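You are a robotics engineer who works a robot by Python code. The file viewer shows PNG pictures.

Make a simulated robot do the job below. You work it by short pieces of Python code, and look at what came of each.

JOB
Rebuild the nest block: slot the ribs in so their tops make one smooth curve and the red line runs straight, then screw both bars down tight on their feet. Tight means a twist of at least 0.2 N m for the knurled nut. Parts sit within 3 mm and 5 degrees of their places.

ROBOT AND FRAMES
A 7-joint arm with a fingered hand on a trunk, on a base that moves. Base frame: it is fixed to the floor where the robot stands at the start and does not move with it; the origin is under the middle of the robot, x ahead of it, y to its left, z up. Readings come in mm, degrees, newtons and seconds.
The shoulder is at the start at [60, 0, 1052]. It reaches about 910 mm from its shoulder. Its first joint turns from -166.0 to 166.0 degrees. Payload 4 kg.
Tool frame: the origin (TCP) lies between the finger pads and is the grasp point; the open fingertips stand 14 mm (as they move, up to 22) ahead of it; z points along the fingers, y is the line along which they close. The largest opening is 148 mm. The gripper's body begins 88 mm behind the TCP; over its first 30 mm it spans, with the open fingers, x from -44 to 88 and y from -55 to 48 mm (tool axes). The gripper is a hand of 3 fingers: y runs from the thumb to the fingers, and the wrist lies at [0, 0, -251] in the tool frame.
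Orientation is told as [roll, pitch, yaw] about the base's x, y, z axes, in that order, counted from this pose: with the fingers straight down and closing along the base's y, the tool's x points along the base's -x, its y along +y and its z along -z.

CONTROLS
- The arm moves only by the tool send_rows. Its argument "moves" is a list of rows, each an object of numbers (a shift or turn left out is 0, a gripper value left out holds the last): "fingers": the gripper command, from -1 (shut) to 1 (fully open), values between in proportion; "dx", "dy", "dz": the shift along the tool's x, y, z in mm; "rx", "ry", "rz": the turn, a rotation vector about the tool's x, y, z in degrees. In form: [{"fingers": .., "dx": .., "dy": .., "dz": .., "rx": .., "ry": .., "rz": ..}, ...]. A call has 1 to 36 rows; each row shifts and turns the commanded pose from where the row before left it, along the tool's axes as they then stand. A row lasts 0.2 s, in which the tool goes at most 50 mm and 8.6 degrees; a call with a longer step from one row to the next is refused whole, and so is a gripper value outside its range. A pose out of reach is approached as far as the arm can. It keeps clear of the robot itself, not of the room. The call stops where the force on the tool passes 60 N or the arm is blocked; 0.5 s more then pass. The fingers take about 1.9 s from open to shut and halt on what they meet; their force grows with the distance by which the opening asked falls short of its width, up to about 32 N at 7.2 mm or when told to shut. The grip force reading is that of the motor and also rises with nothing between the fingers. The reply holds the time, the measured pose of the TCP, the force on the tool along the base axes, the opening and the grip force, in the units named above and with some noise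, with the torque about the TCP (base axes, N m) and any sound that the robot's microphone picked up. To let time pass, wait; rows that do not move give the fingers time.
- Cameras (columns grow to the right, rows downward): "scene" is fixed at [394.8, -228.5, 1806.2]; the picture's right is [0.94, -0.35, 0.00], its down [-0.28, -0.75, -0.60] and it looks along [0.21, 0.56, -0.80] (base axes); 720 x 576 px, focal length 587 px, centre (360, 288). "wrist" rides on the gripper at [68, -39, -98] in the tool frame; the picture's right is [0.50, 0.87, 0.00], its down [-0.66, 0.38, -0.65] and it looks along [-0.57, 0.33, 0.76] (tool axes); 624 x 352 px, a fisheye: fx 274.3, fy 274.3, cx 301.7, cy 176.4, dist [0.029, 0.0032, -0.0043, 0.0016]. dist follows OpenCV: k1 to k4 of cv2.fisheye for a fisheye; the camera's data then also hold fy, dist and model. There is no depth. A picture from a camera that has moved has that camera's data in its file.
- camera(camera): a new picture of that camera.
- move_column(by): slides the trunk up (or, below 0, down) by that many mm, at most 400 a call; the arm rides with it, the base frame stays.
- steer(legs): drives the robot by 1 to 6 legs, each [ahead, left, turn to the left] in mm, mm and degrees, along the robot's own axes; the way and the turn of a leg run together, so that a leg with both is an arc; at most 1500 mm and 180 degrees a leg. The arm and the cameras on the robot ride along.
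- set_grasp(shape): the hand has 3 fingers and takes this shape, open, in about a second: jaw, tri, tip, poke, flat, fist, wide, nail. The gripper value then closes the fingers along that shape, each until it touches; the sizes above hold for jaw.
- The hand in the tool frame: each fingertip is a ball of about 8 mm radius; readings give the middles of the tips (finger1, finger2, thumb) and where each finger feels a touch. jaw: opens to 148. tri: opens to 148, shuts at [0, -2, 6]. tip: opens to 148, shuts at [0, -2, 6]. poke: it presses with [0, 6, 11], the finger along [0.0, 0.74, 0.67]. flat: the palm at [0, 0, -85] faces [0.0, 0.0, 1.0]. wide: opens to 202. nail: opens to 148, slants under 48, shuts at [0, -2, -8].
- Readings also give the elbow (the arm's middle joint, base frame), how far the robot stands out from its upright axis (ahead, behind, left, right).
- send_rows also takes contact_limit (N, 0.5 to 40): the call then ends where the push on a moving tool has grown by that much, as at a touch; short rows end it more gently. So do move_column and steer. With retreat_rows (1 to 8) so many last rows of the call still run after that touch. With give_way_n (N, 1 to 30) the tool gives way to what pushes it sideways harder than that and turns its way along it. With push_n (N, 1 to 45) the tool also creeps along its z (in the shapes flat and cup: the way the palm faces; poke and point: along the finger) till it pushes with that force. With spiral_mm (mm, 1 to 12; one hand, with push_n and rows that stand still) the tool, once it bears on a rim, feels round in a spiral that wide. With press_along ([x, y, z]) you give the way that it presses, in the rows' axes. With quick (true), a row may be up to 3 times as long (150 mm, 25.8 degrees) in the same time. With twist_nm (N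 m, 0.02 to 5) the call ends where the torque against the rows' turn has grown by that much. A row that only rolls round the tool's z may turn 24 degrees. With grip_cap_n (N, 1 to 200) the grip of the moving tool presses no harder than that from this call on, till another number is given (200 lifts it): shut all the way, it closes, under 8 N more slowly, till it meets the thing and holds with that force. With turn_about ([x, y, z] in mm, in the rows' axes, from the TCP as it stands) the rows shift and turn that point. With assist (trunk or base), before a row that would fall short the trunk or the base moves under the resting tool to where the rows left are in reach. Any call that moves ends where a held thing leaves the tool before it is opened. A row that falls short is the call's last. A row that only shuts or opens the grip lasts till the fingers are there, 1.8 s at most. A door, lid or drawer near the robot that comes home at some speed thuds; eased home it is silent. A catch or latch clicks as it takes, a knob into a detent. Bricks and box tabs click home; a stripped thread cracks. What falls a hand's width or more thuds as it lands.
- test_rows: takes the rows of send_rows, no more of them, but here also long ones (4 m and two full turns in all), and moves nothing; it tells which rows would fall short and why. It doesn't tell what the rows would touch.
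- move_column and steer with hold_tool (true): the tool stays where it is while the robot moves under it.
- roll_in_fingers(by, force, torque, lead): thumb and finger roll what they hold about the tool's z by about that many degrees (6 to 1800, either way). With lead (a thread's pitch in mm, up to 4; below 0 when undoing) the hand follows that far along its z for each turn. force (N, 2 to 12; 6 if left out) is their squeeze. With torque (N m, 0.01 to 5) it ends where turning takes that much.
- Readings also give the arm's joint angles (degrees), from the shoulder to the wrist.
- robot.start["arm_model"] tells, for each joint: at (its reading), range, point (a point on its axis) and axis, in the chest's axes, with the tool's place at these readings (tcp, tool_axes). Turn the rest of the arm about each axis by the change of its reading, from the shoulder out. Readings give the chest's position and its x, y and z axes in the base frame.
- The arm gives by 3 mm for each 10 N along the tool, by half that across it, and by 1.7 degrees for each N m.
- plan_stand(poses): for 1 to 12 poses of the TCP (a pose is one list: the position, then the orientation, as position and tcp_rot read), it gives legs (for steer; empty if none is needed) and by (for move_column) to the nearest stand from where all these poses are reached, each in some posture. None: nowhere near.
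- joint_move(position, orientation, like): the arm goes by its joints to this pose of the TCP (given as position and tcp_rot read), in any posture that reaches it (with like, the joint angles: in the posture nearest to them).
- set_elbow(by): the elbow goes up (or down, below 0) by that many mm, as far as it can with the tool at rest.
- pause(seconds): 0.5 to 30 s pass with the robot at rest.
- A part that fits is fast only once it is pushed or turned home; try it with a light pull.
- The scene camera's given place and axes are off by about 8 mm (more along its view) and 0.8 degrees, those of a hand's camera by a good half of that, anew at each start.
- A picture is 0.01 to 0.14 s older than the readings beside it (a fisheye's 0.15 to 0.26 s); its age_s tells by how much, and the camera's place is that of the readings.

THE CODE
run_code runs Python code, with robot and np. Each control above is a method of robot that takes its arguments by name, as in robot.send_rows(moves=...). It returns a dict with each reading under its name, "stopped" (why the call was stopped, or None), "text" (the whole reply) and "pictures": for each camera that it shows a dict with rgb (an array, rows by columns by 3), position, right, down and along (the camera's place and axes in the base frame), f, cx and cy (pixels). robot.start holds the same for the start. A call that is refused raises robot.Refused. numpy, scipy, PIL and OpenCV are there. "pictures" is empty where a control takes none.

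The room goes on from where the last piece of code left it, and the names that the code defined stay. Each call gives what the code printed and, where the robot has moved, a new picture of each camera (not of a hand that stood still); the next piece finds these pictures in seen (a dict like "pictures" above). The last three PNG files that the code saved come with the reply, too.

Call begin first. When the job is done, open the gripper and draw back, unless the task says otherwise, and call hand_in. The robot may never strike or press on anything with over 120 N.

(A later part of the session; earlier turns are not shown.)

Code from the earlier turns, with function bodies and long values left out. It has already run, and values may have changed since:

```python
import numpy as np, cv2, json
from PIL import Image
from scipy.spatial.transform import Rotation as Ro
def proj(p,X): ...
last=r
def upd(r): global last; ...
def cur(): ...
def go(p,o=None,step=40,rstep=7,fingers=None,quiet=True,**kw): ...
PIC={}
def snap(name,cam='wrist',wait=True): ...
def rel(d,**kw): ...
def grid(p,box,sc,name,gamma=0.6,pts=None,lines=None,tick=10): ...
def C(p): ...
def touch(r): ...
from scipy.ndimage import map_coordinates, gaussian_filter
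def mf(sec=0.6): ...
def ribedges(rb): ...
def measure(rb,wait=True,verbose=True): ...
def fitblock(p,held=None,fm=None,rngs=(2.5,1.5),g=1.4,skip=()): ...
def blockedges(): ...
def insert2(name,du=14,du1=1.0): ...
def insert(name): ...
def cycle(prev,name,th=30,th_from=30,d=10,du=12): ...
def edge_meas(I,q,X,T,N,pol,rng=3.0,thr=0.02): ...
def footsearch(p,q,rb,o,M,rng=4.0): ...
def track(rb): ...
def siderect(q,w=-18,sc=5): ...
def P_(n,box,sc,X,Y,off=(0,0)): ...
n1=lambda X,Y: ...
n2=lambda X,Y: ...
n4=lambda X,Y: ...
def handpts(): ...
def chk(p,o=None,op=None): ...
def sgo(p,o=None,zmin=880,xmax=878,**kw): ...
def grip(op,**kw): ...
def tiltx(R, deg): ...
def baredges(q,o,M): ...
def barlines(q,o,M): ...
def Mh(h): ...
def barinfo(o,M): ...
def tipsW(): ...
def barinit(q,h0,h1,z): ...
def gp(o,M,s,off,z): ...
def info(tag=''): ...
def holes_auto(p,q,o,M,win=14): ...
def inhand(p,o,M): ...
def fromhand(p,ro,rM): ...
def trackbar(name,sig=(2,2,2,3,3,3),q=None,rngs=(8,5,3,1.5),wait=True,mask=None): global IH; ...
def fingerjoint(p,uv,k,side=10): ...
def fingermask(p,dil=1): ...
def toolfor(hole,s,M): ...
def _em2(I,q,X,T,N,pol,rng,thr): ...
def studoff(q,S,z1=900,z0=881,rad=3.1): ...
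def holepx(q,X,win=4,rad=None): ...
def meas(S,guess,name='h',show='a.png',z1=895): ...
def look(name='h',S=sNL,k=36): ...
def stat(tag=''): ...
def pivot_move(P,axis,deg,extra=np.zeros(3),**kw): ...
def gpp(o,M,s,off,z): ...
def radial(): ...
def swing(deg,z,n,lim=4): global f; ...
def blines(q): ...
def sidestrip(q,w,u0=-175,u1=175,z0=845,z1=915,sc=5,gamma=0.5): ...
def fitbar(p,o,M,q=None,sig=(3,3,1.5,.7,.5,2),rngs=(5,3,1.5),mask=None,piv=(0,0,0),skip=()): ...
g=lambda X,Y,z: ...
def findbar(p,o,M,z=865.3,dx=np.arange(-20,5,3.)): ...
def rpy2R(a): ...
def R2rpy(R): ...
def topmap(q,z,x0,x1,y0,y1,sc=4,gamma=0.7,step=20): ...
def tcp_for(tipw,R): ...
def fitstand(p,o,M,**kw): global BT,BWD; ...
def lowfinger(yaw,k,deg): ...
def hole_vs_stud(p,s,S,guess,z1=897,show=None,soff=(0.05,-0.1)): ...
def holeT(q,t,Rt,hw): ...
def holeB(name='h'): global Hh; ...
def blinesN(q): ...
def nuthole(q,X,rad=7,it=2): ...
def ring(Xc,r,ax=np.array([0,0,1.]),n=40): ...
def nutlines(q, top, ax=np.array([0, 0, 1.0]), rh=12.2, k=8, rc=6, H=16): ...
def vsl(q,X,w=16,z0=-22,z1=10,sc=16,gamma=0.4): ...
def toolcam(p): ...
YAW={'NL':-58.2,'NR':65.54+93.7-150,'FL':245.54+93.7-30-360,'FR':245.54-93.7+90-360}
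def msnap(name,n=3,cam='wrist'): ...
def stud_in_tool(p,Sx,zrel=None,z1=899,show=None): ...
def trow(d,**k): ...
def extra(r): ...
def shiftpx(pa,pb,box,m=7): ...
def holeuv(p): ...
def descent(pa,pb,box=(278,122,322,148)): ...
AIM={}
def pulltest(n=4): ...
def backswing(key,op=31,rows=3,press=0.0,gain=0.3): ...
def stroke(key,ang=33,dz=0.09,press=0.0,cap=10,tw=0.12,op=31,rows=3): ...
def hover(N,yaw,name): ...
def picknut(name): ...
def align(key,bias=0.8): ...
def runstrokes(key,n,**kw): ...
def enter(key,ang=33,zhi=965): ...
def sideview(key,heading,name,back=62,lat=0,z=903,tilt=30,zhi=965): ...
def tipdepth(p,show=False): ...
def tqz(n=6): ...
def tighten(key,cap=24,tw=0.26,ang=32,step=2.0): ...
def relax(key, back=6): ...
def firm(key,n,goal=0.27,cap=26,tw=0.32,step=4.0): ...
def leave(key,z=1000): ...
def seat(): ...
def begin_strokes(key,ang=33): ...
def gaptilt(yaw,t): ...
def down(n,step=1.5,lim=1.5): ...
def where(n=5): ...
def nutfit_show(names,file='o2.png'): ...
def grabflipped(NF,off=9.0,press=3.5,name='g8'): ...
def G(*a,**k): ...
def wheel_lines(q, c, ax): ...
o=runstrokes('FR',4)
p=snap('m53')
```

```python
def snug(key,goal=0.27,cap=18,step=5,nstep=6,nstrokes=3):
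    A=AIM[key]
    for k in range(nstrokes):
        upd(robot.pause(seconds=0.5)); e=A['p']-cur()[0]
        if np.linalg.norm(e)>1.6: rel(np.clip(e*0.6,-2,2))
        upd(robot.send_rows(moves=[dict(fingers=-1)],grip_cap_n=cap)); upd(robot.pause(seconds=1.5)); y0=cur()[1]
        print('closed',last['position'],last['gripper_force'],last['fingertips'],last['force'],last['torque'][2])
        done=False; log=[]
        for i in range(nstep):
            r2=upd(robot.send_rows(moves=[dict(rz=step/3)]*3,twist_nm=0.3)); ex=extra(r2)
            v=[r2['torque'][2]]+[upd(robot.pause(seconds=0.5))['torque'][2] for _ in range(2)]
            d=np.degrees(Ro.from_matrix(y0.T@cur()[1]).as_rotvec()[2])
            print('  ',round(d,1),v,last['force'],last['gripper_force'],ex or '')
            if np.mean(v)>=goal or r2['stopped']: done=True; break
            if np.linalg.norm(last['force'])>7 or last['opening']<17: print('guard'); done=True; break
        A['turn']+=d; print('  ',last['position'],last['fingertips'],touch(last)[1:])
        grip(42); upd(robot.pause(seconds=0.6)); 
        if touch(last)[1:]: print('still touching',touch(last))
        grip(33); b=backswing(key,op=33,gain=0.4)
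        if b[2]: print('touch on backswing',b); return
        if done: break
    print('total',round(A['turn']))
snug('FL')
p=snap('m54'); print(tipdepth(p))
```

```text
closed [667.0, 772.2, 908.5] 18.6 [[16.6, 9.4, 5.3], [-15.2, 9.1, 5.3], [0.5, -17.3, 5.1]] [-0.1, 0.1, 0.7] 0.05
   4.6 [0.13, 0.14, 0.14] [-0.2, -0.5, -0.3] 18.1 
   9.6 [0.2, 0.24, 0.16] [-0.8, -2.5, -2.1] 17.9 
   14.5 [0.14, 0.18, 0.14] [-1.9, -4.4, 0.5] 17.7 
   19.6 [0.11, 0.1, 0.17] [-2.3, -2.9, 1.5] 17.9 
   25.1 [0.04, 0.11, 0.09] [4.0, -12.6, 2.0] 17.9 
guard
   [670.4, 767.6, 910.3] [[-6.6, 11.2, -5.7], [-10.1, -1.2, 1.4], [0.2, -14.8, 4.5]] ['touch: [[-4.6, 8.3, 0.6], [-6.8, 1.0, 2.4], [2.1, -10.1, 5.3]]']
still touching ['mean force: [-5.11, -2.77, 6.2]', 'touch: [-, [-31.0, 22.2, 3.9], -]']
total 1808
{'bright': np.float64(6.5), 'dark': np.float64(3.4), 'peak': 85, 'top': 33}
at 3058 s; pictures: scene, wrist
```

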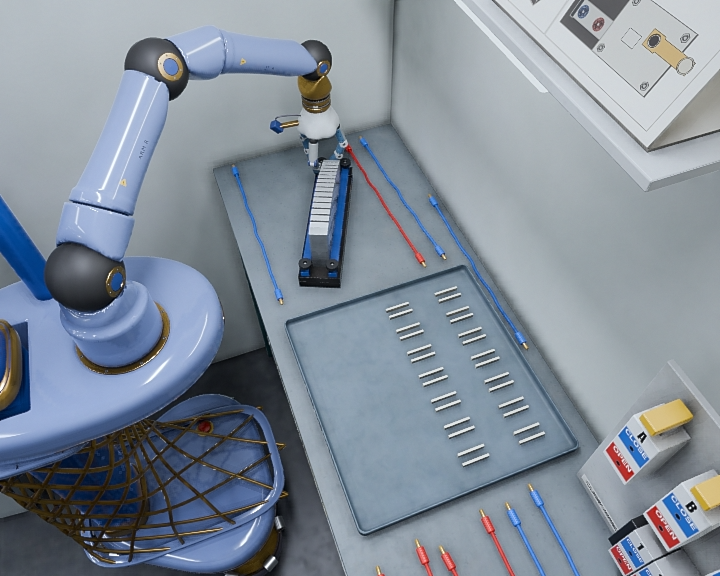

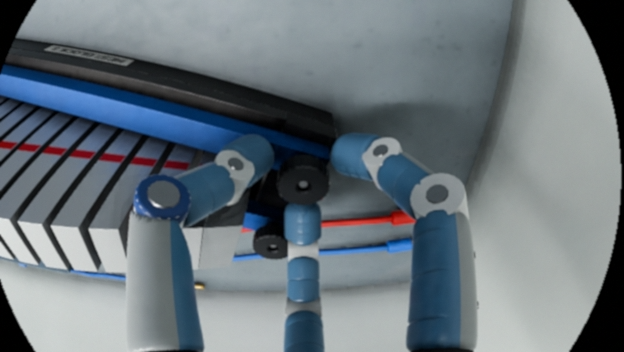

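```python
def lag():
    T=np.array(last['fingertips'])[:,:2]
    A_=np.c_[2*T,np.ones(3)]; c=np.linalg.solve(A_,(T**2).sum(1))[:2]
    a=np.degrees(np.arctan2(T[:,1]-c[1],T[:,0]-c[0]))-np.array([30,150,-90])
    return c.round(1),a.round(1)
def centre(key,tol=1.0):
    # use the fingertips' circle and the force to centre the hand on the nut
    for i in range(3):
        upd(robot.send_rows(moves=[dict(fingers=-1)],grip_cap_n=8)); f=mf(0.6); c,a=lag(); e=cur()[1]@np.r_[c,0]+np.r_[f[:2]*0.25,0]
        print('centre',last['position'],'c',c,a,'F',f,'e',e[:2].round(1),touch(last)[1:])
        if np.linalg.norm(e)<tol: return
        grip(33); rel(np.clip(e*0.8,-2,2))
info('now'); p=snap('t0'); 
A=AIM['FL']; A['p'][2]=911.6; e=A['p']-cur()[0]; print(e)
if np.linalg.norm(e)>1.2: rel(np.clip(e*0.7,-2,2))
centre('FL')
p=snap('t1'); grid(p,(252,135,352,225),8,'o1.png',gamma=0.45)
```

```text
now op 32.1 gf 0.0 [[21.1, 12.0, 6.0], [-22.6, 12.0, 5.9], [-0.4, -24.8, 6.2]] ['mean force: [-0.11, 0.16, 0.32]'] tq [0.01, 0.0, -0.02] [667.7, 773.6, 909.5]
[-0.7 -0.5  2.1]
centre [666.2, 773.3, 910.8] c [-0.8  0.8] [-3.   1.6  1.1] F [0.72 0.45 0.04] e [1.3 0.3] ['touch: [[11.8, 5.7, 6.0], [-11.8, 6.7, 5.7], [0.1, -11.2, 6.3]]']
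centre [665.7, 773.2, 911.1] c [-0.4  1.2] [-6.1  2.   2.3] F [ 0.22  0.45 -0.07] e [1.1 0.9] ['touch: [[10.8, 6.0, 5.8], [-11.5, 6.9, 6.7], [-0.2, -12.2, 5.6]]']
centre [667.1, 774.5, 910.9] c [ 0.1 -0.1] [0.4 1.1 1. ] F [-0.9  -1.17  0.08] e [-0.4 -0.3] ['touch: [[11.7, 7.1, 4.6], [-10.7, 6.2, 5.6], [0.5, -12.4, 7.1]]']
at 3069 s; pictures: scene, wrist, o1.png
```

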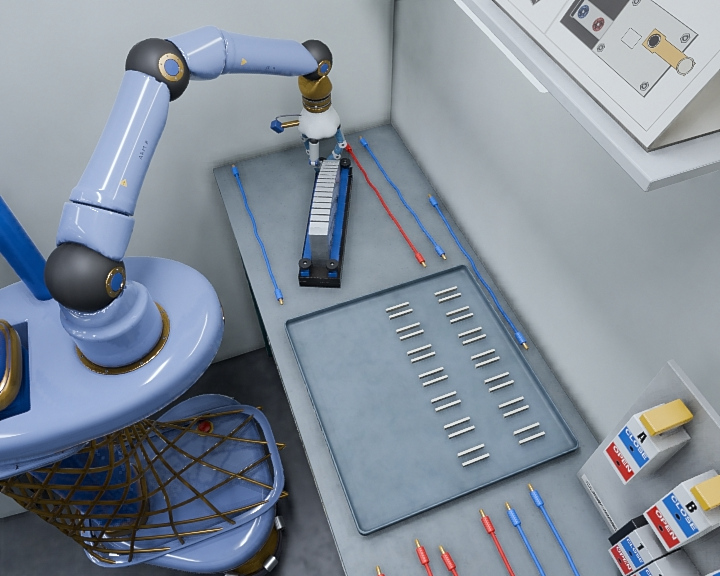

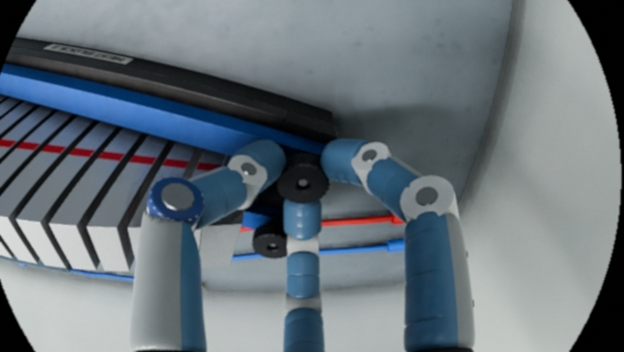

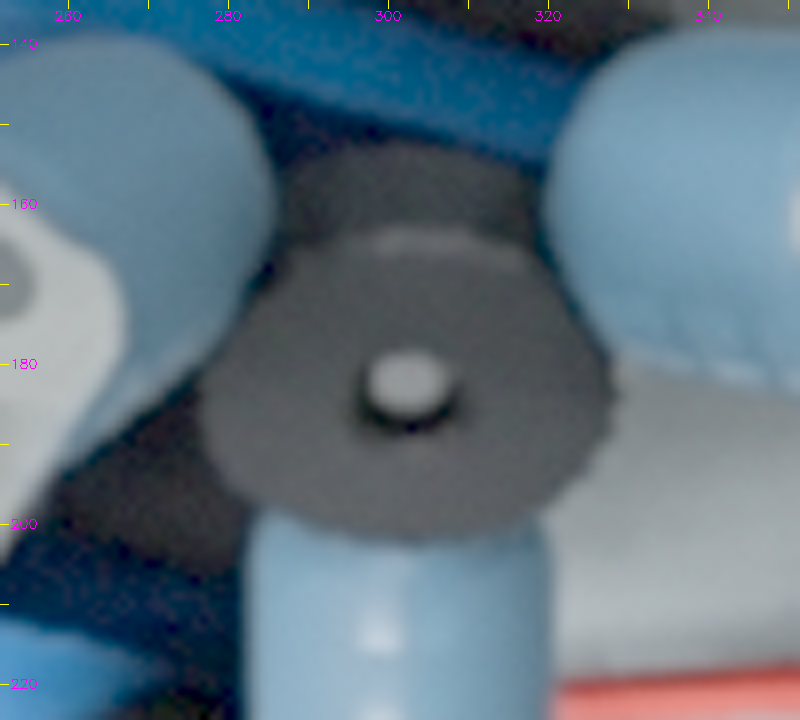

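```python
def twist(key,cap=14,step=7,n=4,goal=0.27,tw=0.3):
    A=AIM[key]; upd(robot.send_rows(moves=[dict(fingers=-1)],grip_cap_n=cap)); upd(robot.pause(seconds=0.6)); y0=cur()[1]; print('start',last['position'],last['gripper_force'],lag(),last['torque'][2]); pk=0
    for i in range(n):
        r2=upd(robot.send_rows(moves=[dict(rz=step/2)]*2,twist_nm=tw)); ex=extra(r2)
        d=np.degrees(Ro.from_matrix(y0.T@cur()[1]).as_rotvec()[2]); c,a=lag(); pk=max(pk,r2['torque'][2])
        print('  ',round(d,1),'tq',r2['torque'][2],'F',r2['force'],'gf',r2['gripper_force'],'c',c,'lag',a,ex or '')
        if r2['torque'][2]>=goal or r2['stopped'] or np.linalg.norm(r2['force'])>6 or np.abs(a).max()>20: break
    r=upd(robot.pause(seconds=0.5)); print('   hold',r['torque'][2],lag(),touch(r)[1:]); A['turn']+=d
    grip(40); upd(robot.pause(seconds=0.5)); tt=touch(last)[1:]
    grip(33); b=backswing(key,op=33,gain=0.4); print('   back',b,tt)
    return pk,r['torque'][2]
A['p']=np.array([666.9,774.0,911.2])
print(twist('FL'))
p=snap('t2'); print(tipdepth(p))
Image.fromarray(np.hstack([grid(PIC[n],(267,145,337,215),10,None,gamma=0.45) for n in('t0','t2')])).save('o1.png')
```

```text
start [667.1, 774.5, 910.8] 8.9 (array([ 0.3, -0.1]), array([1.2, 0.9, 0.4])) 0.05
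   6.7 tq 0.15 F [-1.9, -3.0, -0.5] gf 13.5 c [ 1.8 -0.7] lag [-0.5 -1.7 -4.5] 
   13.7 tq 0.25 F [-0.9, -1.6, 0.4] gf 14.3 c [ 1.3 -0.4] lag [-4.5 -2.3 -2.9] 
   20.5 tq 0.2 F [-1.8, 2.4, 0.4] gf 13.9 c [-1.9 -0.8] lag [ -7.  -10.3   7.4] 
   27.7 tq 0.17 F [-0.7, 0.1, 0.2] gf 14.2 c [-1.3 -0.7] lag [10.4 14.7  5.5] 
   hold 0.08 (array([ 0.3, -0.3]), array([ 9.5, 13.4,  0.3])) ['touch: [[9.6, 8.9, 5.4], [-13.2, 3.4, 5.2], [-0.4, -12.8, 6.0]]']
   back ([668.3, 773.8, 910.8], [-0.2, 0.0, -34.2], [], []) ['touch: [-, [-37.1, 23.0, 0.1], -]']
(0.25, 0.08)
{'bright': np.float64(6.3), 'dark': np.float64(4.1), 'peak': 93, 'top': 36}
at 3080 s; pictures: scene, wrist, o1.png
```

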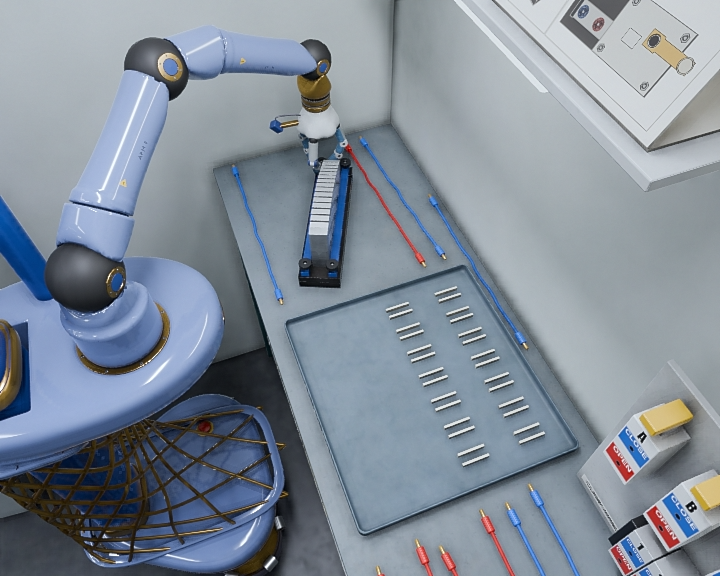

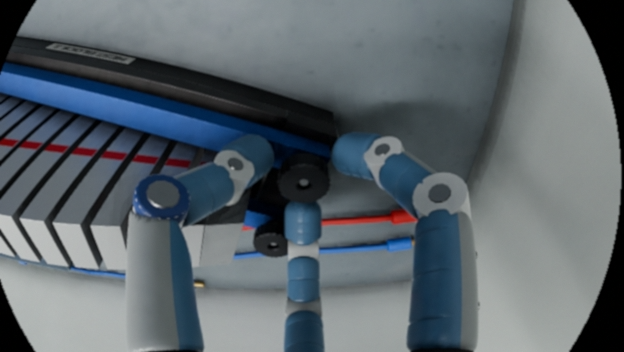

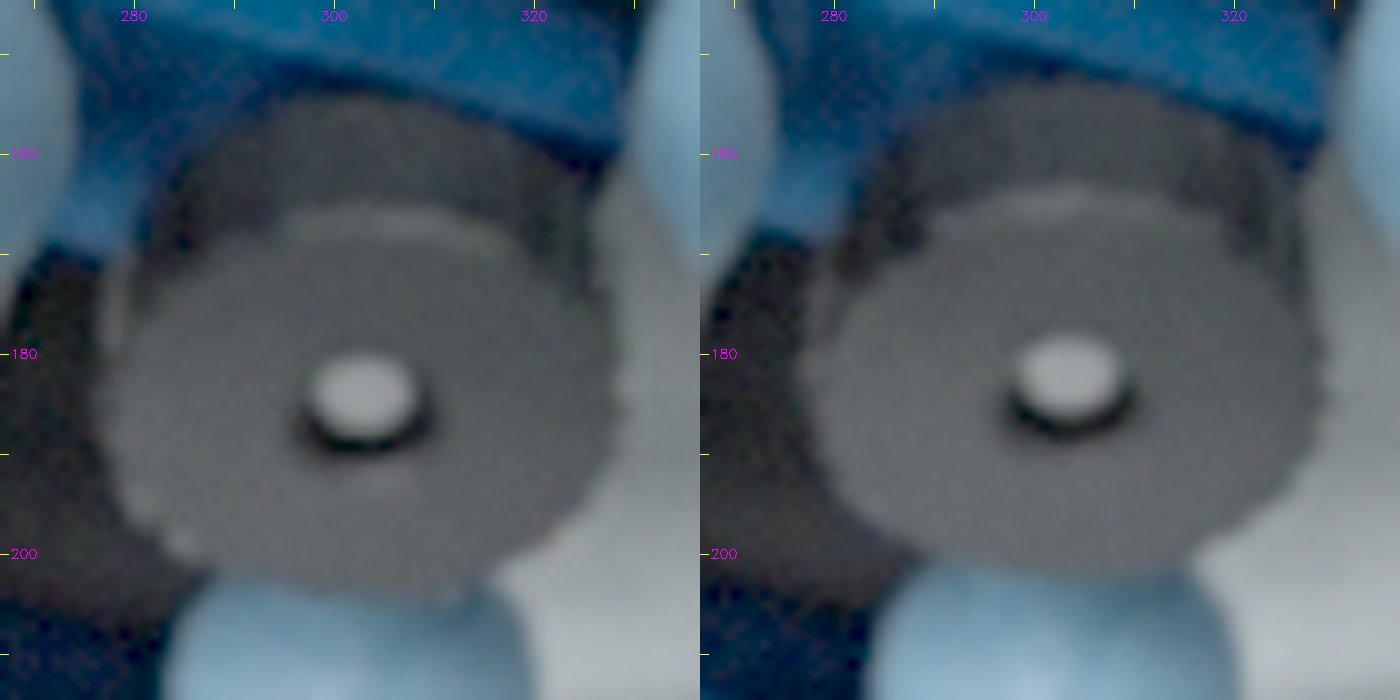

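```python
from scipy.optimize import least_squares
def knurl(p,zt=1.0,c0=(0,0.5),show=None):
    tc=toolcam(p); th=np.radians(np.arange(0,360,1.0)); rr=np.arange(9,15.01,0.1); c=np.array(c0,float)
    for it in range(3):
        X=np.stack([c[0]+rr[None]*np.cos(th)[:,None],c[1]+rr[None]*np.sin(th)[:,None],np.full((len(th),len(rr)),zt)],-1)
        uv=proj(tc,X.reshape(-1,3)); I=np.stack([map_coordinates(p['rgb'][...,k].astype(float)**0.5,[uv[:,1],uv[:,0]],order=3) for k in range(3)],-1).reshape(len(th),len(rr),3)
        Gd=np.linalg.norm(np.gradient(I,axis=1),axis=-1); Gd=cv2.GaussianBlur(Gd,(0,0),1.5); w=Gd**6; r=(w*rr).sum(1)/w.sum(1); st=Gd.max(1)
        ok=st>np.percentile(st,45)
        f=least_squares(lambda x:(r-x[0]-x[1]*np.cos(th)-x[2]*np.sin(th))[ok],[12,0,0],loss='soft_l1',f_scale=0.2).x; c+=f[1:]
    if show is not None: show.append(cv2.resize((np.clip(I.transpose(1,0,2)**2/160,0,1)**0.6*255).astype(np.uint8),None,fx=4,fy=2))
    return th,r,st,c,f[0]
ims=[]
for n in('en','m54','t0','t2','m52','m53'):
    th,r,st,c,r0=knurl(PIC[n],show=ims); print(n,c.round(2),round(r0,2),R2rpy(PIC[n]['R']))
Image.fromarray(np.vstack(ims)).save('o1.png')
```

```text
en [0.37 0.02] 13.02 [ -0.4   0.1 -34.3]
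m54 [-0.57  0.37] 13.02 [ -0.2   0.3 -34.3]
t0 [-0.5   0.42] 13.06 [ -0.2   0.3 -34.4]
t2 [0.74 0.15] 12.81 [ -0.2   0.  -34.2]
m52 [ 1.26 -0.75] 12.71 [   0.4    0.3 -101.5]
m53 [ 0.86 -0.45] 12.66 [   0.4    0.3 -101.5]
at 3080 s; pictures: o1.png
```

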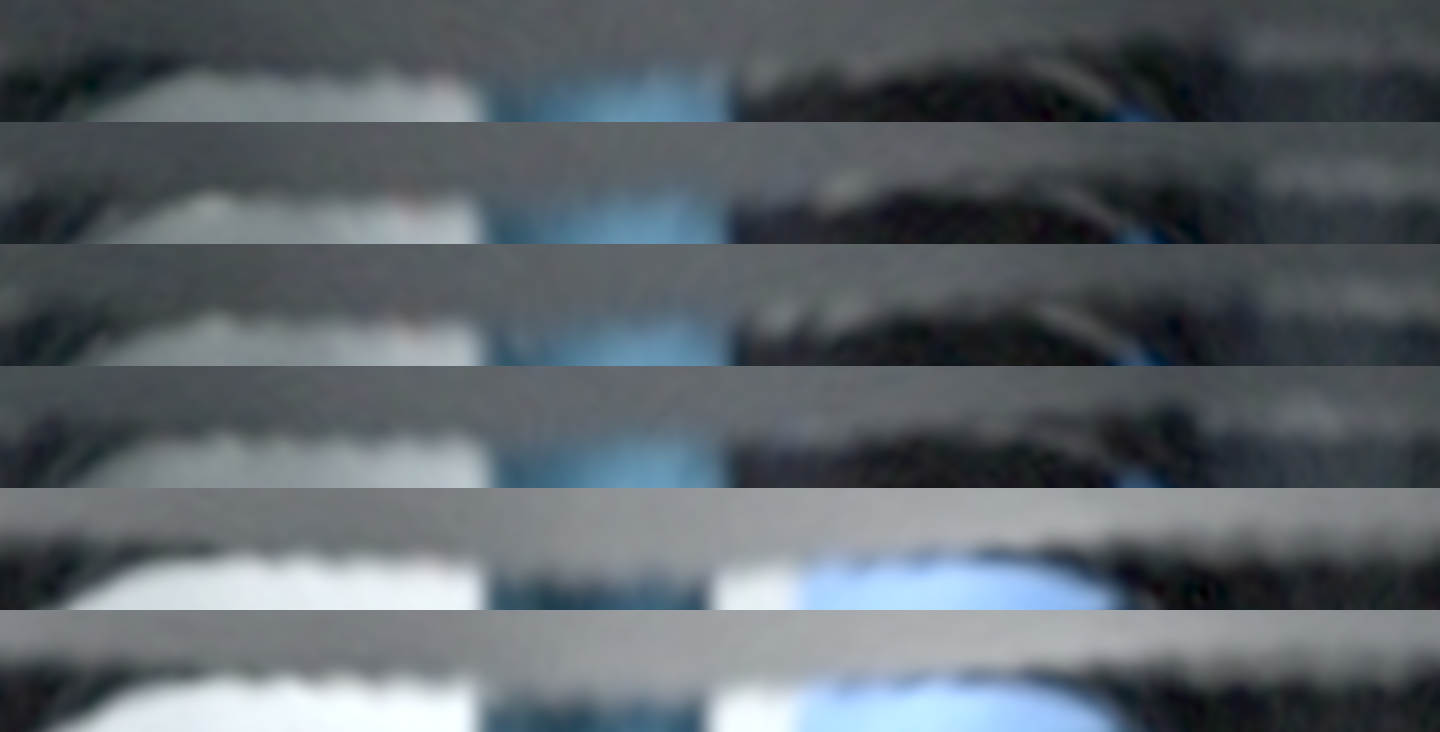

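```python
def hard(key,cap=27,ang=24,step=3.0,tw=0.3,wait=1.6):
    A=AIM[key]; upd(robot.send_rows(moves=[dict(fingers=-1)],grip_cap_n=cap)); upd(robot.pause(seconds=wait)); y0=cur()[1]
    print('start',last['position'],last['gripper_force'],lag(),last['torque'][2],last['force'],[t[2] for t in last['fingertips']])
    r2=upd(robot.send_rows(moves=[dict(rz=step)]*int(ang/step),twist_nm=tw)); ex=extra(r2)
    d=np.degrees(Ro.from_matrix(y0.T@cur()[1]).as_rotvec()[2]); c,a=lag(); A['turn']+=d
    print('  ',round(d,1),'tq',r2['torque'][2],'F',r2['force'],'gf',r2['gripper_force'],'c',c,'lag',a,touch(r2),ex or '')
    r=grip(36); upd(robot.pause(seconds=1.0)); print('   open',last['opening'],last['position'],last['fingertips'],touch(last)[1:],extra(r))
    return r2
centre('FL'); 
r2=hard('FL')
p=snap('t3'); grid(p,(232,115,372,265),5,'o1.png',gamma=0.5)
```

```text
centre [667.2, 773.3, 910.8] c [0.4 0.4] [-1.5  2.6 -0.6] F [-0.02 -0.49  0.06] e [-0.1  0.4] ['touch: [[10.9, 5.9, 5.8], [-11.1, 6.2, 5.8], [-0.2, -12.5, 6.6]]']
start [667.6, 773.1, 910.0] 19.2 (array([1.3, 0.8]), array([ 0.3,  3. , -4.5])) -0.01 [-0.7, -1.8, -0.5] [5.3, 6.1, 4.9]
   17.5 tq 0.31 F [-1.2, -1.9, 0.1] gf 27.0 c [1.7 1.6] lag [-13.2  -7.8  -6. ] ['touch: [[13.9, 5.2, 4.7], [-8.9, 7.9, 5.4], [0.7, -12.4, 5.0]]'] ['stopped in row 7: the torque grew by the amount asked; the commanded pose is now the measured one']
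   open 36.8 [667.8, 773.4, 913.0] [[22.1, 13.2, 5.9], [-22.7, 12.6, 5.8], [-0.2, -26.1, 6.2]] ['touch: [-, [-36.3, 20.8, 1.5], -]'] []
at 3088 s; pictures: scene, wrist, o1.png
```

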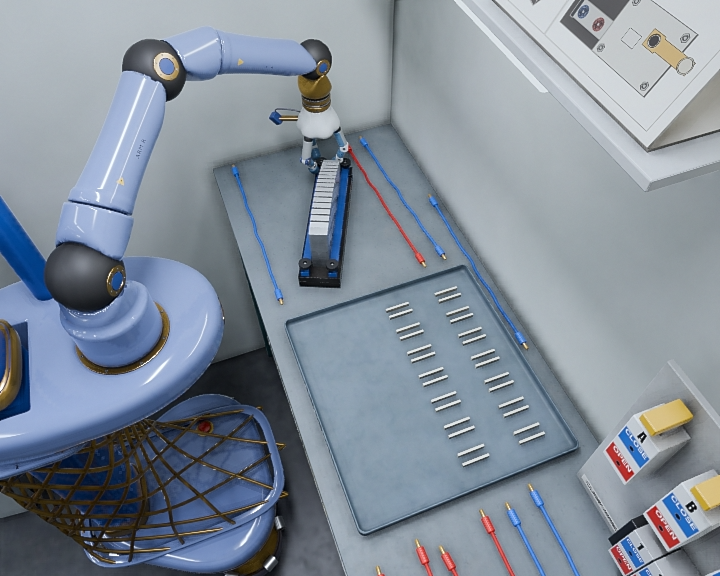

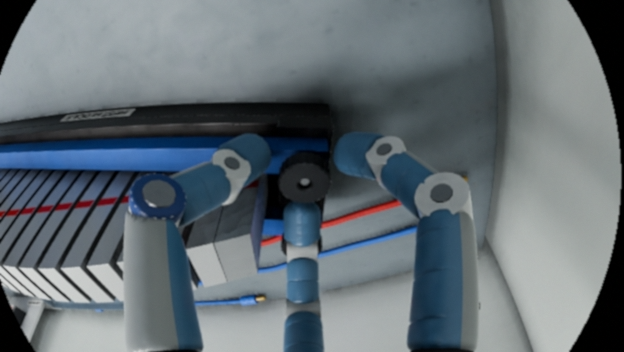

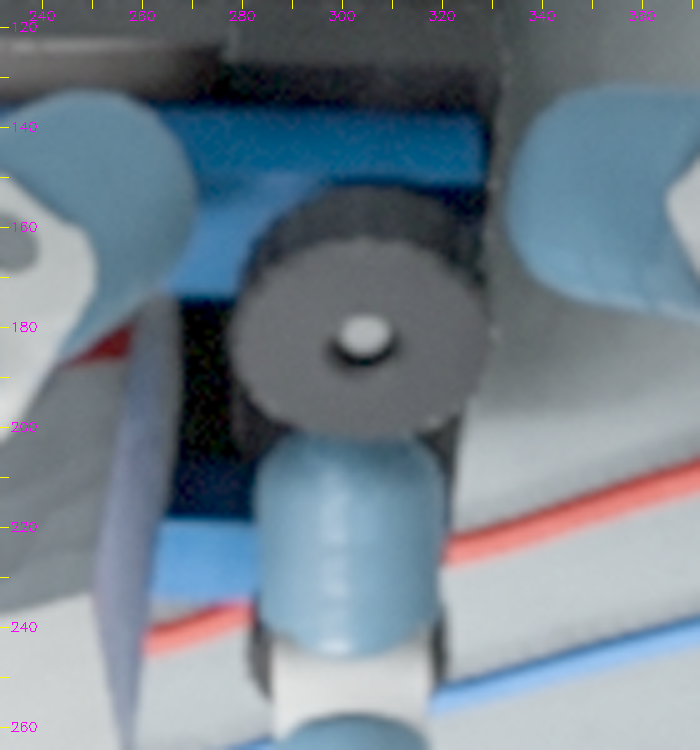

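```python
def leave(key,z=1000):
    grip(32); t,Rc=cur()
    r=go([t[0],t[1],t[2]+25],Rc,step=8,contact_limit=3)
    if r['stopped']: raise Exception('touch')
    go([t[0],t[1],z],[0,0,YAW[key]],step=25)
def enter(key,ang=33,zhi=965):
    A=AIM[key]; Rm=rpy2R([0,0,YAW[key]]); P=A['p'].copy()
    grip(32); sgo([P[0],P[1],zhi],Rm,zmin=zhi-32)
    r=go([P[0],P[1],P[2]+22],Rm,step=10,contact_limit=3)
    if r['stopped']: raise Exception('touch')
    for i in range(3):
        upd(robot.pause(seconds=0.5)); t=cur()[0]; e=P+[0,0,22]-t
        if np.linalg.norm(e[:2])<1.2: break
        rel([e[0]*.8,e[1]*.8,0])
    r=go(P,Rm,step=6,contact_limit=2.5)
    if r['stopped']: raise Exception('touch')
    r=upd(robot.send_rows(moves=[dict(rz=-ang/8)]*4,contact_limit=2)); print(r['stopped'],r['position'],r['tcp_rot'],touch(r))
    upd(robot.pause(seconds=0.5)); e=P-cur()[0]
    if np.linalg.norm(e)>1.5: rel(e*0.7)
    p=snap('en'); print('tip',tipdepth(p),last['position'])
leave('FL',z=1010)
sgo([600,490,1012],[0,0,-10],zmin=985)
AIM['NR']['p'][2]=911.3
enter('NR',zhi=1000)
o=runstrokes('NR',8)
p=snap('m60'); print(tipdepth(p))
```

```text
go [ 600.  490. 1012.] err [-2.   1.8  1.7] 0.33
go [ 592.6  478.2 1000. ] err [ 2.6  1.4 -2.7] 0.28
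go [592.6 478.2 933.3] err [-0.3 -2.5  2.2] 0.37
None [592.8, 480.3, 910.7] [-0.2, 0.1, 25.6] []
tip {'bright': np.float64(5.7), 'dark': np.float64(4.6), 'peak': 64, 'top': 18} [591.4, 478.7, 911.6]
0 32.9 op 23.3 F [-0.4, 0.4, -0.2] tq 0.03 [593.7, 479.0, 911.3]   
1 33.4 op 21.9 F [0.3, 1.1, 0.7] tq 0.03 [591.1, 476.8, 911.5]   
2 33.1 op 19.7 F [1.8, -1.3, 0.1] tq 0.03 [591.7, 478.6, 912.2]   
3 32.7 op 21.4 F [0.2, -1.2, 0.2] tq 0.1 [593.0, 477.3, 912.8]   
4 32.9 op 21.1 F [-0.6, 0.9, 0.3] tq 0.09 [594.4, 476.2, 911.1]   
5 33.1 op 23.5 F [2.3, -1.1, -0.2] tq 0.09 [592.7, 478.4, 912.8]   
6 33.0 op 21.6 F [0.2, -0.3, -1.4] tq 0.07 [592.5, 478.5, 909.7]   
7 33.2 op 22.1 F [0.7, -2.1, 0.9] tq 0.12 [593.0, 478.8, 912.1]   
turned 1651 wall 96
{'bright': np.float64(6.3), 'dark': np.float64(3.7), 'peak': 74, 'top': 20}
at 3140 s; pictures: scene, wrist
```

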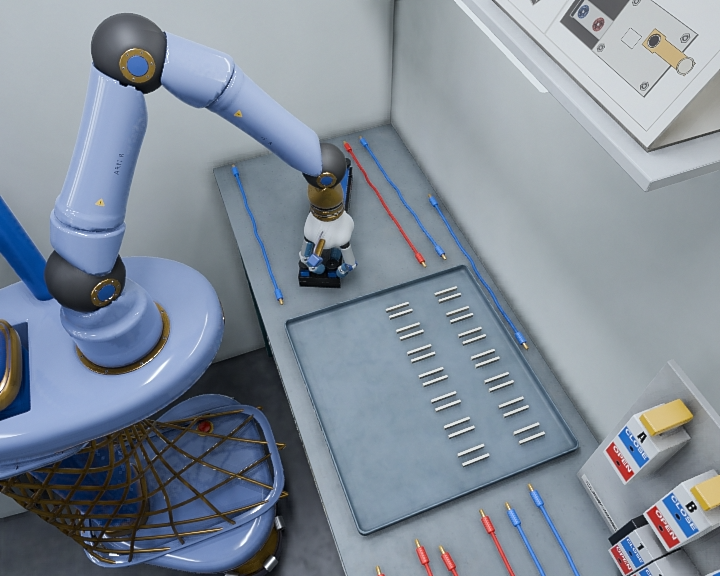

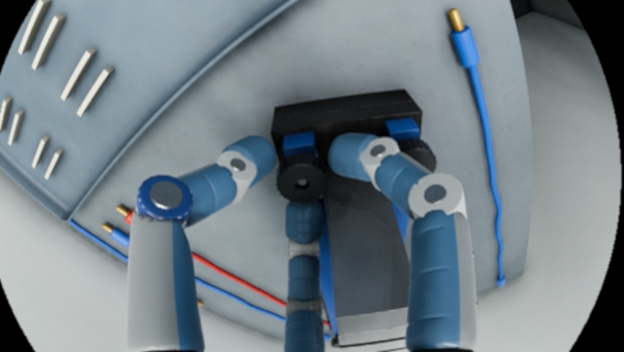

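```python
leave('NR',z=1010)
sgo([680,620,1012],[0,0,-70],zmin=985); sgo([716,750,1005],[0,0,YAW['FR']],zmin=985)
AIM['FR']['p']=np.array([715.8,750.5,911.3])
enter('FR',zhi=985)
for i in range(10):
    o=runstrokes('FR',1)
    if o['stop'] or last['gripper_force']>3 or o['tq']>=0.13: break
if last['gripper_force']>3: print(backswing('FR'))
p=snap('m61'); print(tipdepth(p))
```

```text
go [ 591.5  477.8 1010. ] err [ 1.7  2.  -0.3] 0.43
go [ 716.  750. 1005.] err [1.8 2.1 2.2] 0.28
go [715.8 750.5 985. ] err [-1.1 -1.7 -1.7] 0.24
go [715.8 750.5 911.3] err [-2.8  0.1 -2. ] 0.28
None [713.0, 749.9, 911.2] [0.1, 0.0, -101.5] []
tip {'bright': np.float64(6.1), 'dark': np.float64(5.9), 'peak': 176, 'top': 65} [715.1, 751.2, 909.5]
0 32.6 op 20.2 F [2.6, 3.1, 0.0] tq 0.15 [717.1, 751.3, 911.6] ['stopped in row 3: the torque grew by the amount asked; the commanded pose is now the measured one']  stopped in row 3: the torque grew by the amount asked; the commanded pose is now the measured one
guard
turned 1651 wall 10
([716.4, 751.4, 907.9], [-0.1, 0.0, -101.9], [], [])
{'bright': np.float64(6.1), 'dark': np.float64(5.9), 'peak': 156, 'top': 57}
at 3162 s; pictures: scene, wrist
```

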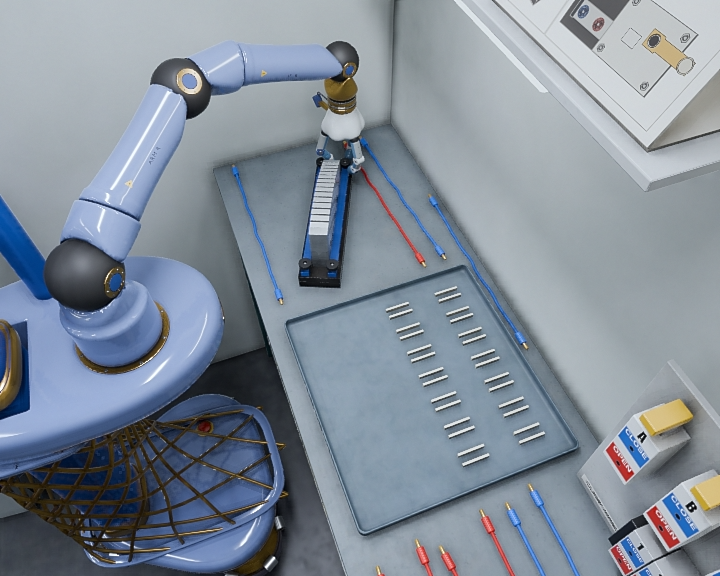

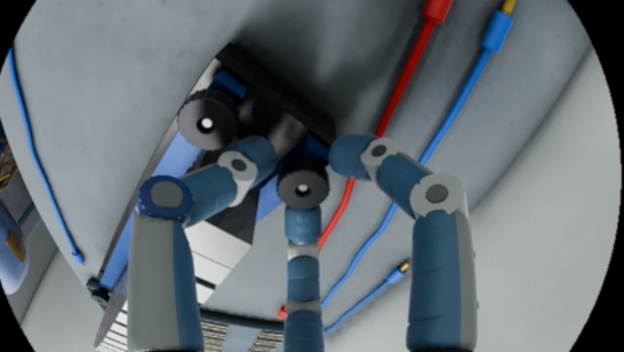

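```python
def level(key):
    for i in range(3):
        upd(robot.pause(seconds=0.5)); e=AIM[key]['p']-cur()[0]
        if abs(e[2])<1.0 and np.linalg.norm(e[:2])<1.5: break
        rel(np.clip(e*0.7,-2.5,2.5))
    print('level',last['position'])
def hard(key,cap=27,ang=30,step=3.0,tw=0.3,wait=1.6,op=34):
    A=AIM[key]; upd(robot.send_rows(moves=[dict(fingers=-1)],grip_cap_n=cap)); upd(robot.pause(seconds=wait)); y0=cur()[1]
    print('start',last['position'],last['gripper_force'],lag(),last['torque'][2],last['force'],[t[2] for t in last['fingertips']])
    r2=upd(robot.send_rows(moves=[dict(rz=step)]*int(ang/step),twist_nm=tw)); ex=extra(r2)
    d=np.degrees(Ro.from_matrix(y0.T@cur()[1]).as_rotvec()[2]); c,a=lag(); A['turn']+=d
    print('  ',round(d,1),'tq',r2['torque'][2],'F',r2['force'],'gf',r2['gripper_force'],'c',c,'lag',a,touch(r2),ex or '')
    r=grip(op); upd(robot.pause(seconds=1.5)); print('   open',last['opening'],last['position'],last['fingertips'],touch(last)[1:],extra(r))
    return r2
level('FR'); centre('FR'); r2=hard('FR')
p=snap('t4'); grid(p,(232,115,372,265),5,'o1.png',gamma=0.6); print(tipdepth(p))
```

```text
level [715.4, 750.0, 911.8]
centre [715.2, 750.2, 911.6] c [ 1.1 -0.2] [ 2.2  3.3 -3.6] F [-0.91 -0.08 -0.3 ] e [-0.2  1.1] ['touch: [[11.8, 6.2, 4.8], [-11.7, 7.0, 4.4], [0.2, -12.8, 6.1]]']
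centre [717.4, 752.6, 911.6] c [-0.4 -0.7] [-1.1 -6.5  2.8] F [0.03 1.97 0.49] e [-0.8  0.2] ['touch: [[11.3, 5.7, 5.9], [-11.8, 7.6, 5.9], [0.4, -12.8, 5.6]]']
start [716.9, 752.1, 909.7] 26.9 (array([0.5, 0.5]), array([-3.1,  5. , -2.2])) -0.03 [-1.5, 2.7, 0.2] [4.3, 5.5, 4.2]
   29.7 tq 0.19 F [-0.6, 2.2, 0.1] gf 27.5 c [-1.1  0.4] lag [ 1.4 -4.6  2.9] ['touch: [[10.1, 7.4, 4.7], [-11.6, 9.2, 4.7], [-0.9, -12.3, 5.0]]'] 
   open 35.5 [715.9, 752.1, 913.3] [[21.9, 13.6, 5.8], [-20.9, 12.1, 5.7], [-0.3, -25.7, 4.7]] [] []
{'bright': np.float64(6.3), 'dark': np.float64(5.8), 'peak': 193, 'top': 84}
at 3179 s; pictures: scene, wrist, o1.png
```

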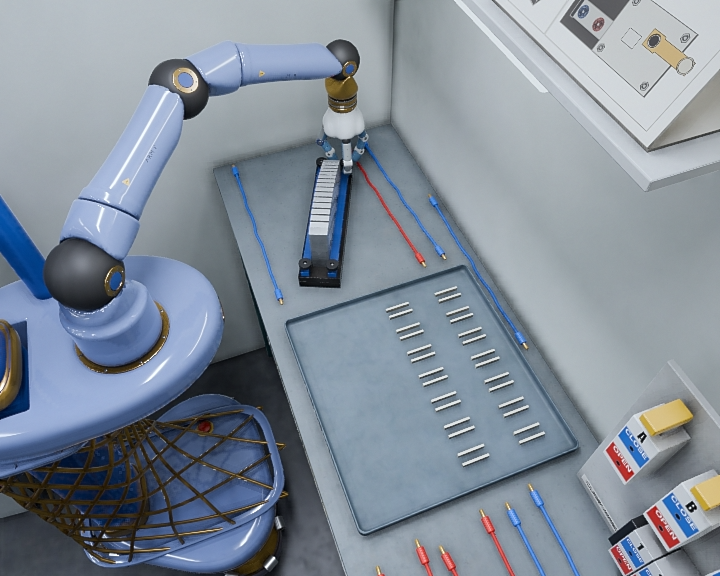

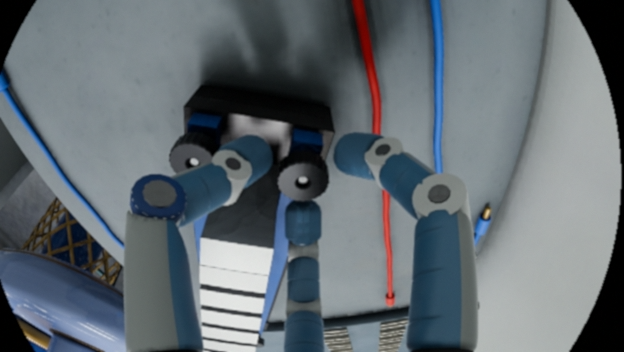

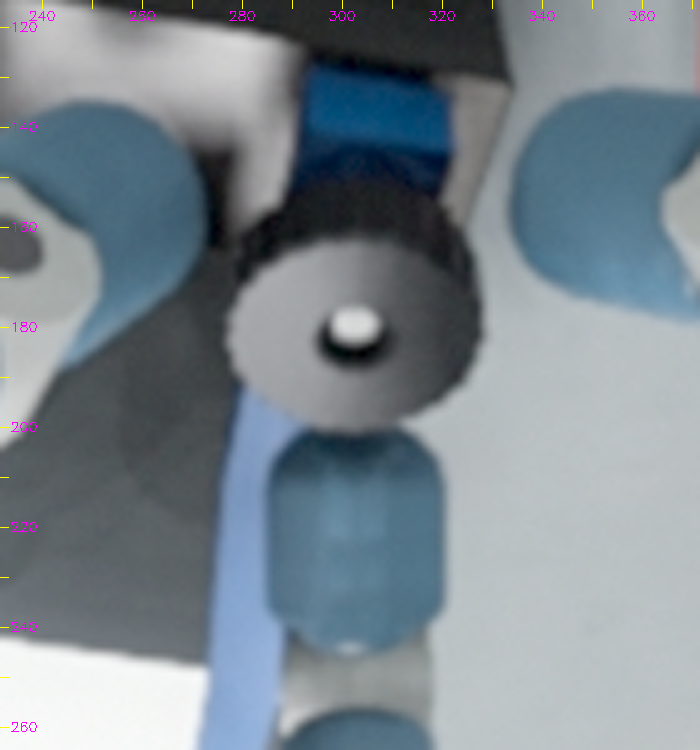

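```python
def finish(key,n=4):
    for k in range(n):
        b=backswing(key,op=31,gain=0.4)
        if b[2]: print('touch on backswing',b)
        level(key); r2=hard(key)
        if r2['stopped']: break
    print('total',round(AIM[key]['turn']))
AIM['FR']['p']=np.array([716.1,751.4,911.3])
finish('FR',3)
p=snap('t5'); grid(p,(232,115,372,265),5,'o1.png',gamma=0.6); print(tipdepth(p))
```

```text
level [717.3, 751.4, 911.5]
start [715.5, 751.1, 910.9] 18.8 (array([ 0., -0.]), array([ 1.8, -1. , -1. ])) -0.04 [-1.8, 1.0, -0.7] [5.0, 4.5, 5.2]
   29.5 tq 0.25 F [0.0, -1.4, 0.3] gf 27.1 c [-0.3 -0.2] lag [ 0.4 -2.  -0.1] ['touch: [[11.5, 6.3, 5.1], [-11.6, 5.4, 5.5], [-0.1, -11.8, 5.5]]'] 
   open 32.0 [715.3, 751.1, 911.4] [[22.2, 13.4, 5.7], [-20.5, 13.1, 6.1], [-1.0, -24.8, 5.9]] [] []
level [715.6, 751.0, 911.2]
start [715.3, 752.0, 910.8] 26.9 (array([-0.2,  1.2]), array([-3.3,  0.6,  0.8])) 0.03 [-1.2, 0.3, 0.0] [5.9, 5.9, 5.3]
   29.5 tq 0.29 F [-3.4, -0.4, 0.2] gf 27.1 c [-0.2  1.2] lag [-3.3  0.6  0.8] ['touch: [[10.4, 7.1, 5.6], [-12.4, 5.6, 5.8], [0.8, -11.6, 5.0]]'] 
   open 35.7 [717.9, 750.9, 911.6] [[21.0, 13.0, 6.2], [-21.6, 13.2, 5.1], [-0.4, -25.5, 4.9]] [] []
level [715.5, 752.0, 911.4]
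start [716.8, 752.1, 911.4] 27.3 (array([-0.9,  1.6]), array([-7.1,  1.6,  0.5])) 0.09 [-0.5, 0.1, -0.5] [4.5, 4.9, 5.3]
   29.3 tq 0.29 F [2.4, 3.9, 0.3] gf 26.6 c [-0.9  2.3] lag [-20.8   8.8   2.4] ['touch: [[12.0, 4.9, 4.5], [-13.2, 7.5, 5.2], [0.9, -10.3, 4.5]]'] 
   open 34.0 [714.1, 753.5, 910.7] [[22.4, 13.3, 5.8], [-21.6, 12.2, 6.2], [-0.1, -23.4, 5.1]] [] []
total 1769
{'bright': np.float64(6.2), 'dark': np.float64(5.6), 'peak': 181, 'top': 66}
at 3218 s; pictures: scene, wrist, o1.png
```

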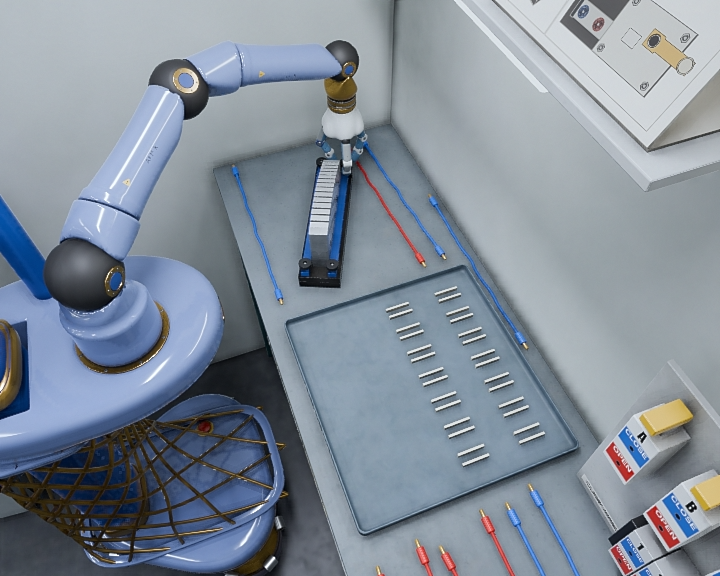

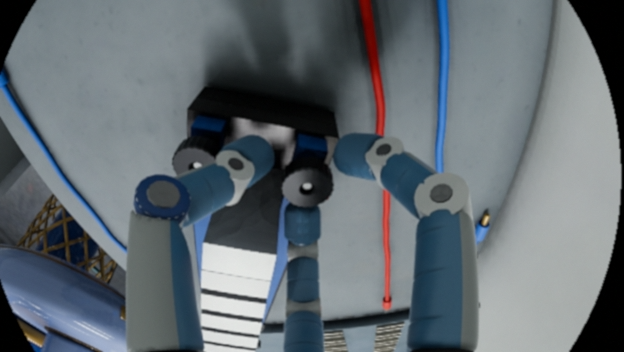

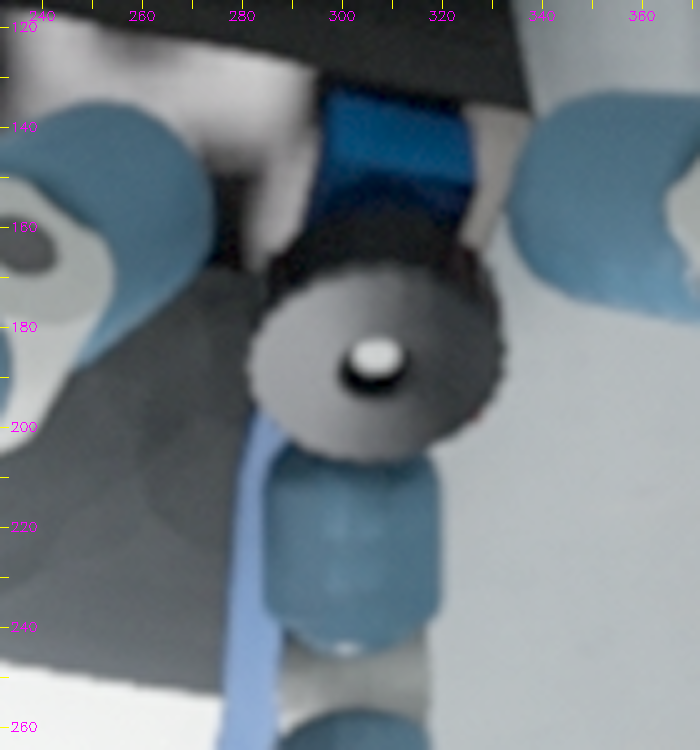

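```python
leave('FR',z=985)
sgo([690,763,990],[0,0,-85],zmin=965)
AIM['FL']['p']=np.array([667.1,773.6,911.3])
enter('FL',zhi=985); level('FL'); centre('FL')
r2=hard('FL',tw=0.36,wait=2.0,op=33)
p=snap('t6'); print(tipdepth(p))
```

```text
go [714.1 753.5 985. ] err [2.2 1.9 1.2] 0.54
go [690. 763. 990.] err [-1.3 -3.7 -1.3] 0.49
None [666.2, 774.6, 910.1] [0.2, -0.4, -33.8] []
tip {'bright': np.float64(6.4), 'dark': np.float64(3.7), 'peak': 92, 'top': 36} [666.5, 774.4, 910.2]
level [667.4, 773.8, 911.4]
centre [667.3, 773.5, 911.0] c [ 0.3 -0.2] [ 1.1 -3.3  1.4] F [-0.42 -0.63  0.05] e [-0.5 -0.2] ['touch: [[10.5, 5.3, 4.3], [-9.5, 5.8, 4.8], [0.2, -13.0, 5.0]]']
start [668.7, 774.1, 911.9] 26.6 (array([ 0.6, -0.2]), array([ 2.8,  1.8, -3.4])) 0.0 [-1.5, -0.8, 0.3] [5.6, 4.5, 4.8]
   21.3 tq 0.37 F [0.2, -1.2, 1.5] gf 27.0 c [ 2.2 -0.4] lag [ -6.3  -5.3 -10.4] ['touch: [[13.6, 5.2, 5.1], [-8.6, 7.0, 4.6], [0.8, -12.2, 4.3]]'] ['stopped in row 9: the torque grew by the amount asked; the commanded pose is now the measured one']
   open 33.0 [668.3, 772.3, 910.6] [[20.6, 12.0, 5.0], [-20.8, 12.2, 6.5], [-0.3, -23.7, 6.0]] ['touch: [-, [-34.9, 20.7, 0.8], -]'] []
{'bright': np.float64(6.6), 'dark': np.float64(4.2), 'peak': 119, 'top': 41}
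at 3244 s; pictures: scene, wrist
```

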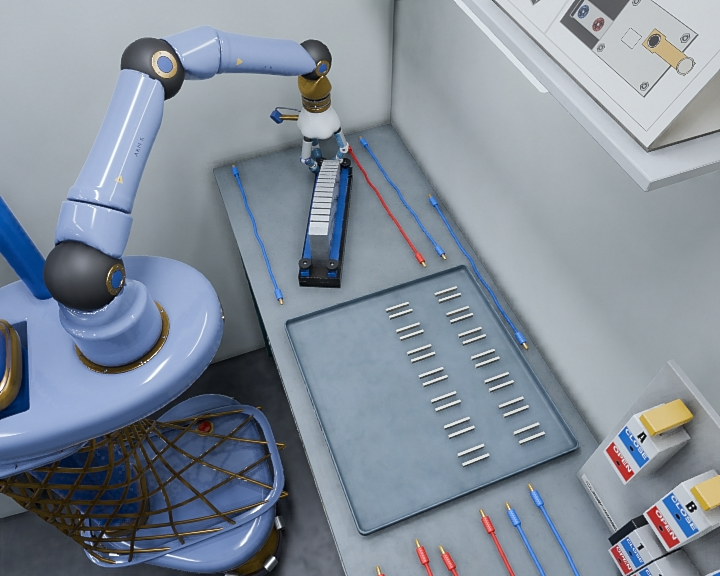

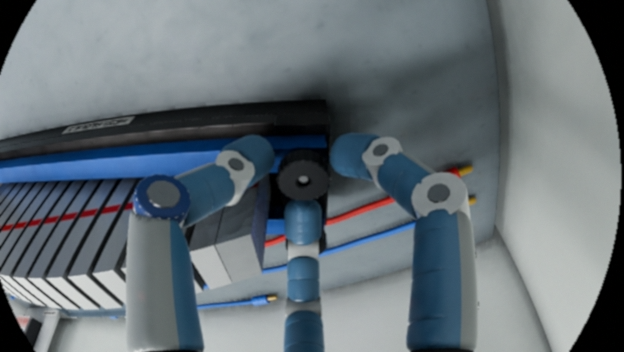

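```python
rel([-1.0,0.8,1.0]); leave('FL',z=1010)
sgo([600,490,1012],[0,0,-10],zmin=985)
AIM['NR']['p']=np.array([592.7,478.2,911.2])
enter('NR',zhi=1000); level('NR'); centre('NR')
r2=hard('NR',tw=0.33,wait=2.0,op=33)
for k in range(3):
    if r2['stopped'] or r2['torque'][2]>0.3: break
    b=backswing('NR',op=31,gain=0.4)
    if b[2]: print('touch on backswing',b)
    level('NR'); r2=hard('NR',tw=0.33,wait=2.0,op=33)
print(AIM['NR']['turn'])
p=snap('t7'); print(tipdepth(p))
```

```text
go [ 666.8  774.  1010. ] err [ 1.   1.8 -2.7] 0.26
go [592.7 478.2 911.2] err [ 2.1 -1.7 -0.5] 0.38
None [595.1, 476.9, 910.8] [-0.2, -0.1, 25.7] []
tip {'bright': np.float64(6.0), 'dark': np.float64(4.2), 'peak': 63, 'top': 20} [591.5, 479.5, 912.4]
level [591.8, 478.9, 912.1]
centre [592.1, 478.4, 911.9] c [-1.2  1.1] [-5.5 -0.5  3.9] F [ 0.33 -0.85  0.26] e [0.7 1.3] ['touch: [[10.1, 5.3, 5.3], [-12.1, 7.1, 5.9], [-0.4, -12.2, 5.6]]']
centre [592.5, 478.8, 911.4] c [-0.8  0. ] [-2.7 -0.9  2.6] F [ 0.7  -0.46  0.09] e [0.9 0.2] ['touch: [[10.8, 5.5, 4.9], [-11.1, 6.9, 5.5], [0.1, -12.9, 6.0]]']
start [592.2, 478.7, 910.6] 18.4 (array([-0.1,  0.2]), array([-1.6,  0.1,  2.5])) 0.02 [-0.1, 0.2, 0.7] [5.7, 4.1, 5.7]
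   29.3 tq 0.24 F [-1.7, -1.7, 0.2] gf 26.7 c [0.1 0.1] lag [-1.   1.3  1.9] ['touch: [[10.7, 7.6, 4.9], [-10.4, 6.2, 4.5], [0.2, -12.2, 5.1]]'] 
   open 32.4 [593.2, 478.5, 911.5] [[21.2, 12.2, 6.6], [-20.5, 12.4, 5.3], [-0.2, -23.6, 5.9]] [] []
level [592.2, 477.1, 912.1]
start [592.6, 477.4, 911.9] 18.8 (array([0.8, 1.5]), array([-2.9,  5.9, -4.5])) 0.02 [0.5, -0.2, 0.4] [4.2, 4.7, 5.1]
   29.5 tq 0.25 F [0.2, -2.5, 0.5] gf 27.2 c [0.4 1.2] lag [-7.   4.4 -3. ] ['touch: [[12.0, 7.2, 5.5], [-10.4, 5.9, 6.0], [1.3, -11.7, 5.0]]'] 
   open 32.4 [592.2, 479.2, 911.9] [[21.1, 13.1, 6.9], [-20.5, 11.7, 6.3], [1.0, -24.2, 6.3]] [] []
level [592.7, 477.3, 911.6]
start [593.1, 476.6, 910.2] 27.0 (array([0.1, 1.3]), array([-7.9,  1.2, -0.4])) 0.12 [-0.1, -1.0, 0.0] [5.0, 5.5, 3.6]
   29.9 tq 0.25 F [-2.3, -3.6, -1.4] gf 27.0 c [1.3 2.1] lag [-24.7  -2.4  -4.7] ['touch: [[12.9, 3.9, 5.3], [-10.0, 9.5, 5.2], [-0.6, -9.8, 4.2]]'] 
   open 32.9 [593.0, 475.9, 909.3] [[20.7, 12.0, 6.1], [-20.4, 13.3, 6.1], [1.0, -24.6, 5.6]] [] []
level [593.4, 478.6, 910.3]
start [593.5, 478.3, 910.2] 18.6 (array([0.6, 0.9]), array([ 0.2,  0.9, -4.2])) -0.04 [0.8, -0.2, 0.3] [5.2, 5.7, 5.1]
   29.1 tq 0.25 F [0.1, -4.2, -0.1] gf 27.1 c [ 0.9 -0. ] lag [-0.1 -0.3 -5.4] ['touch: [[12.1, 6.9, 5.0], [-11.2, 5.3, 4.7], [0.0, -12.4, 5.1]]'] 
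   open 32.0 [593.1, 478.4, 911.6] [[21.0, 11.5, 5.8], [-21.0, 11.5, 6.0], [-0.1, -25.4, 5.7]] [] []
1769.1928719382906
{'bright': np.float64(6.6), 'dark': np.float64(4.0), 'peak': 89, 'top': 23}
at 3313 s; pictures: scene, wrist
```

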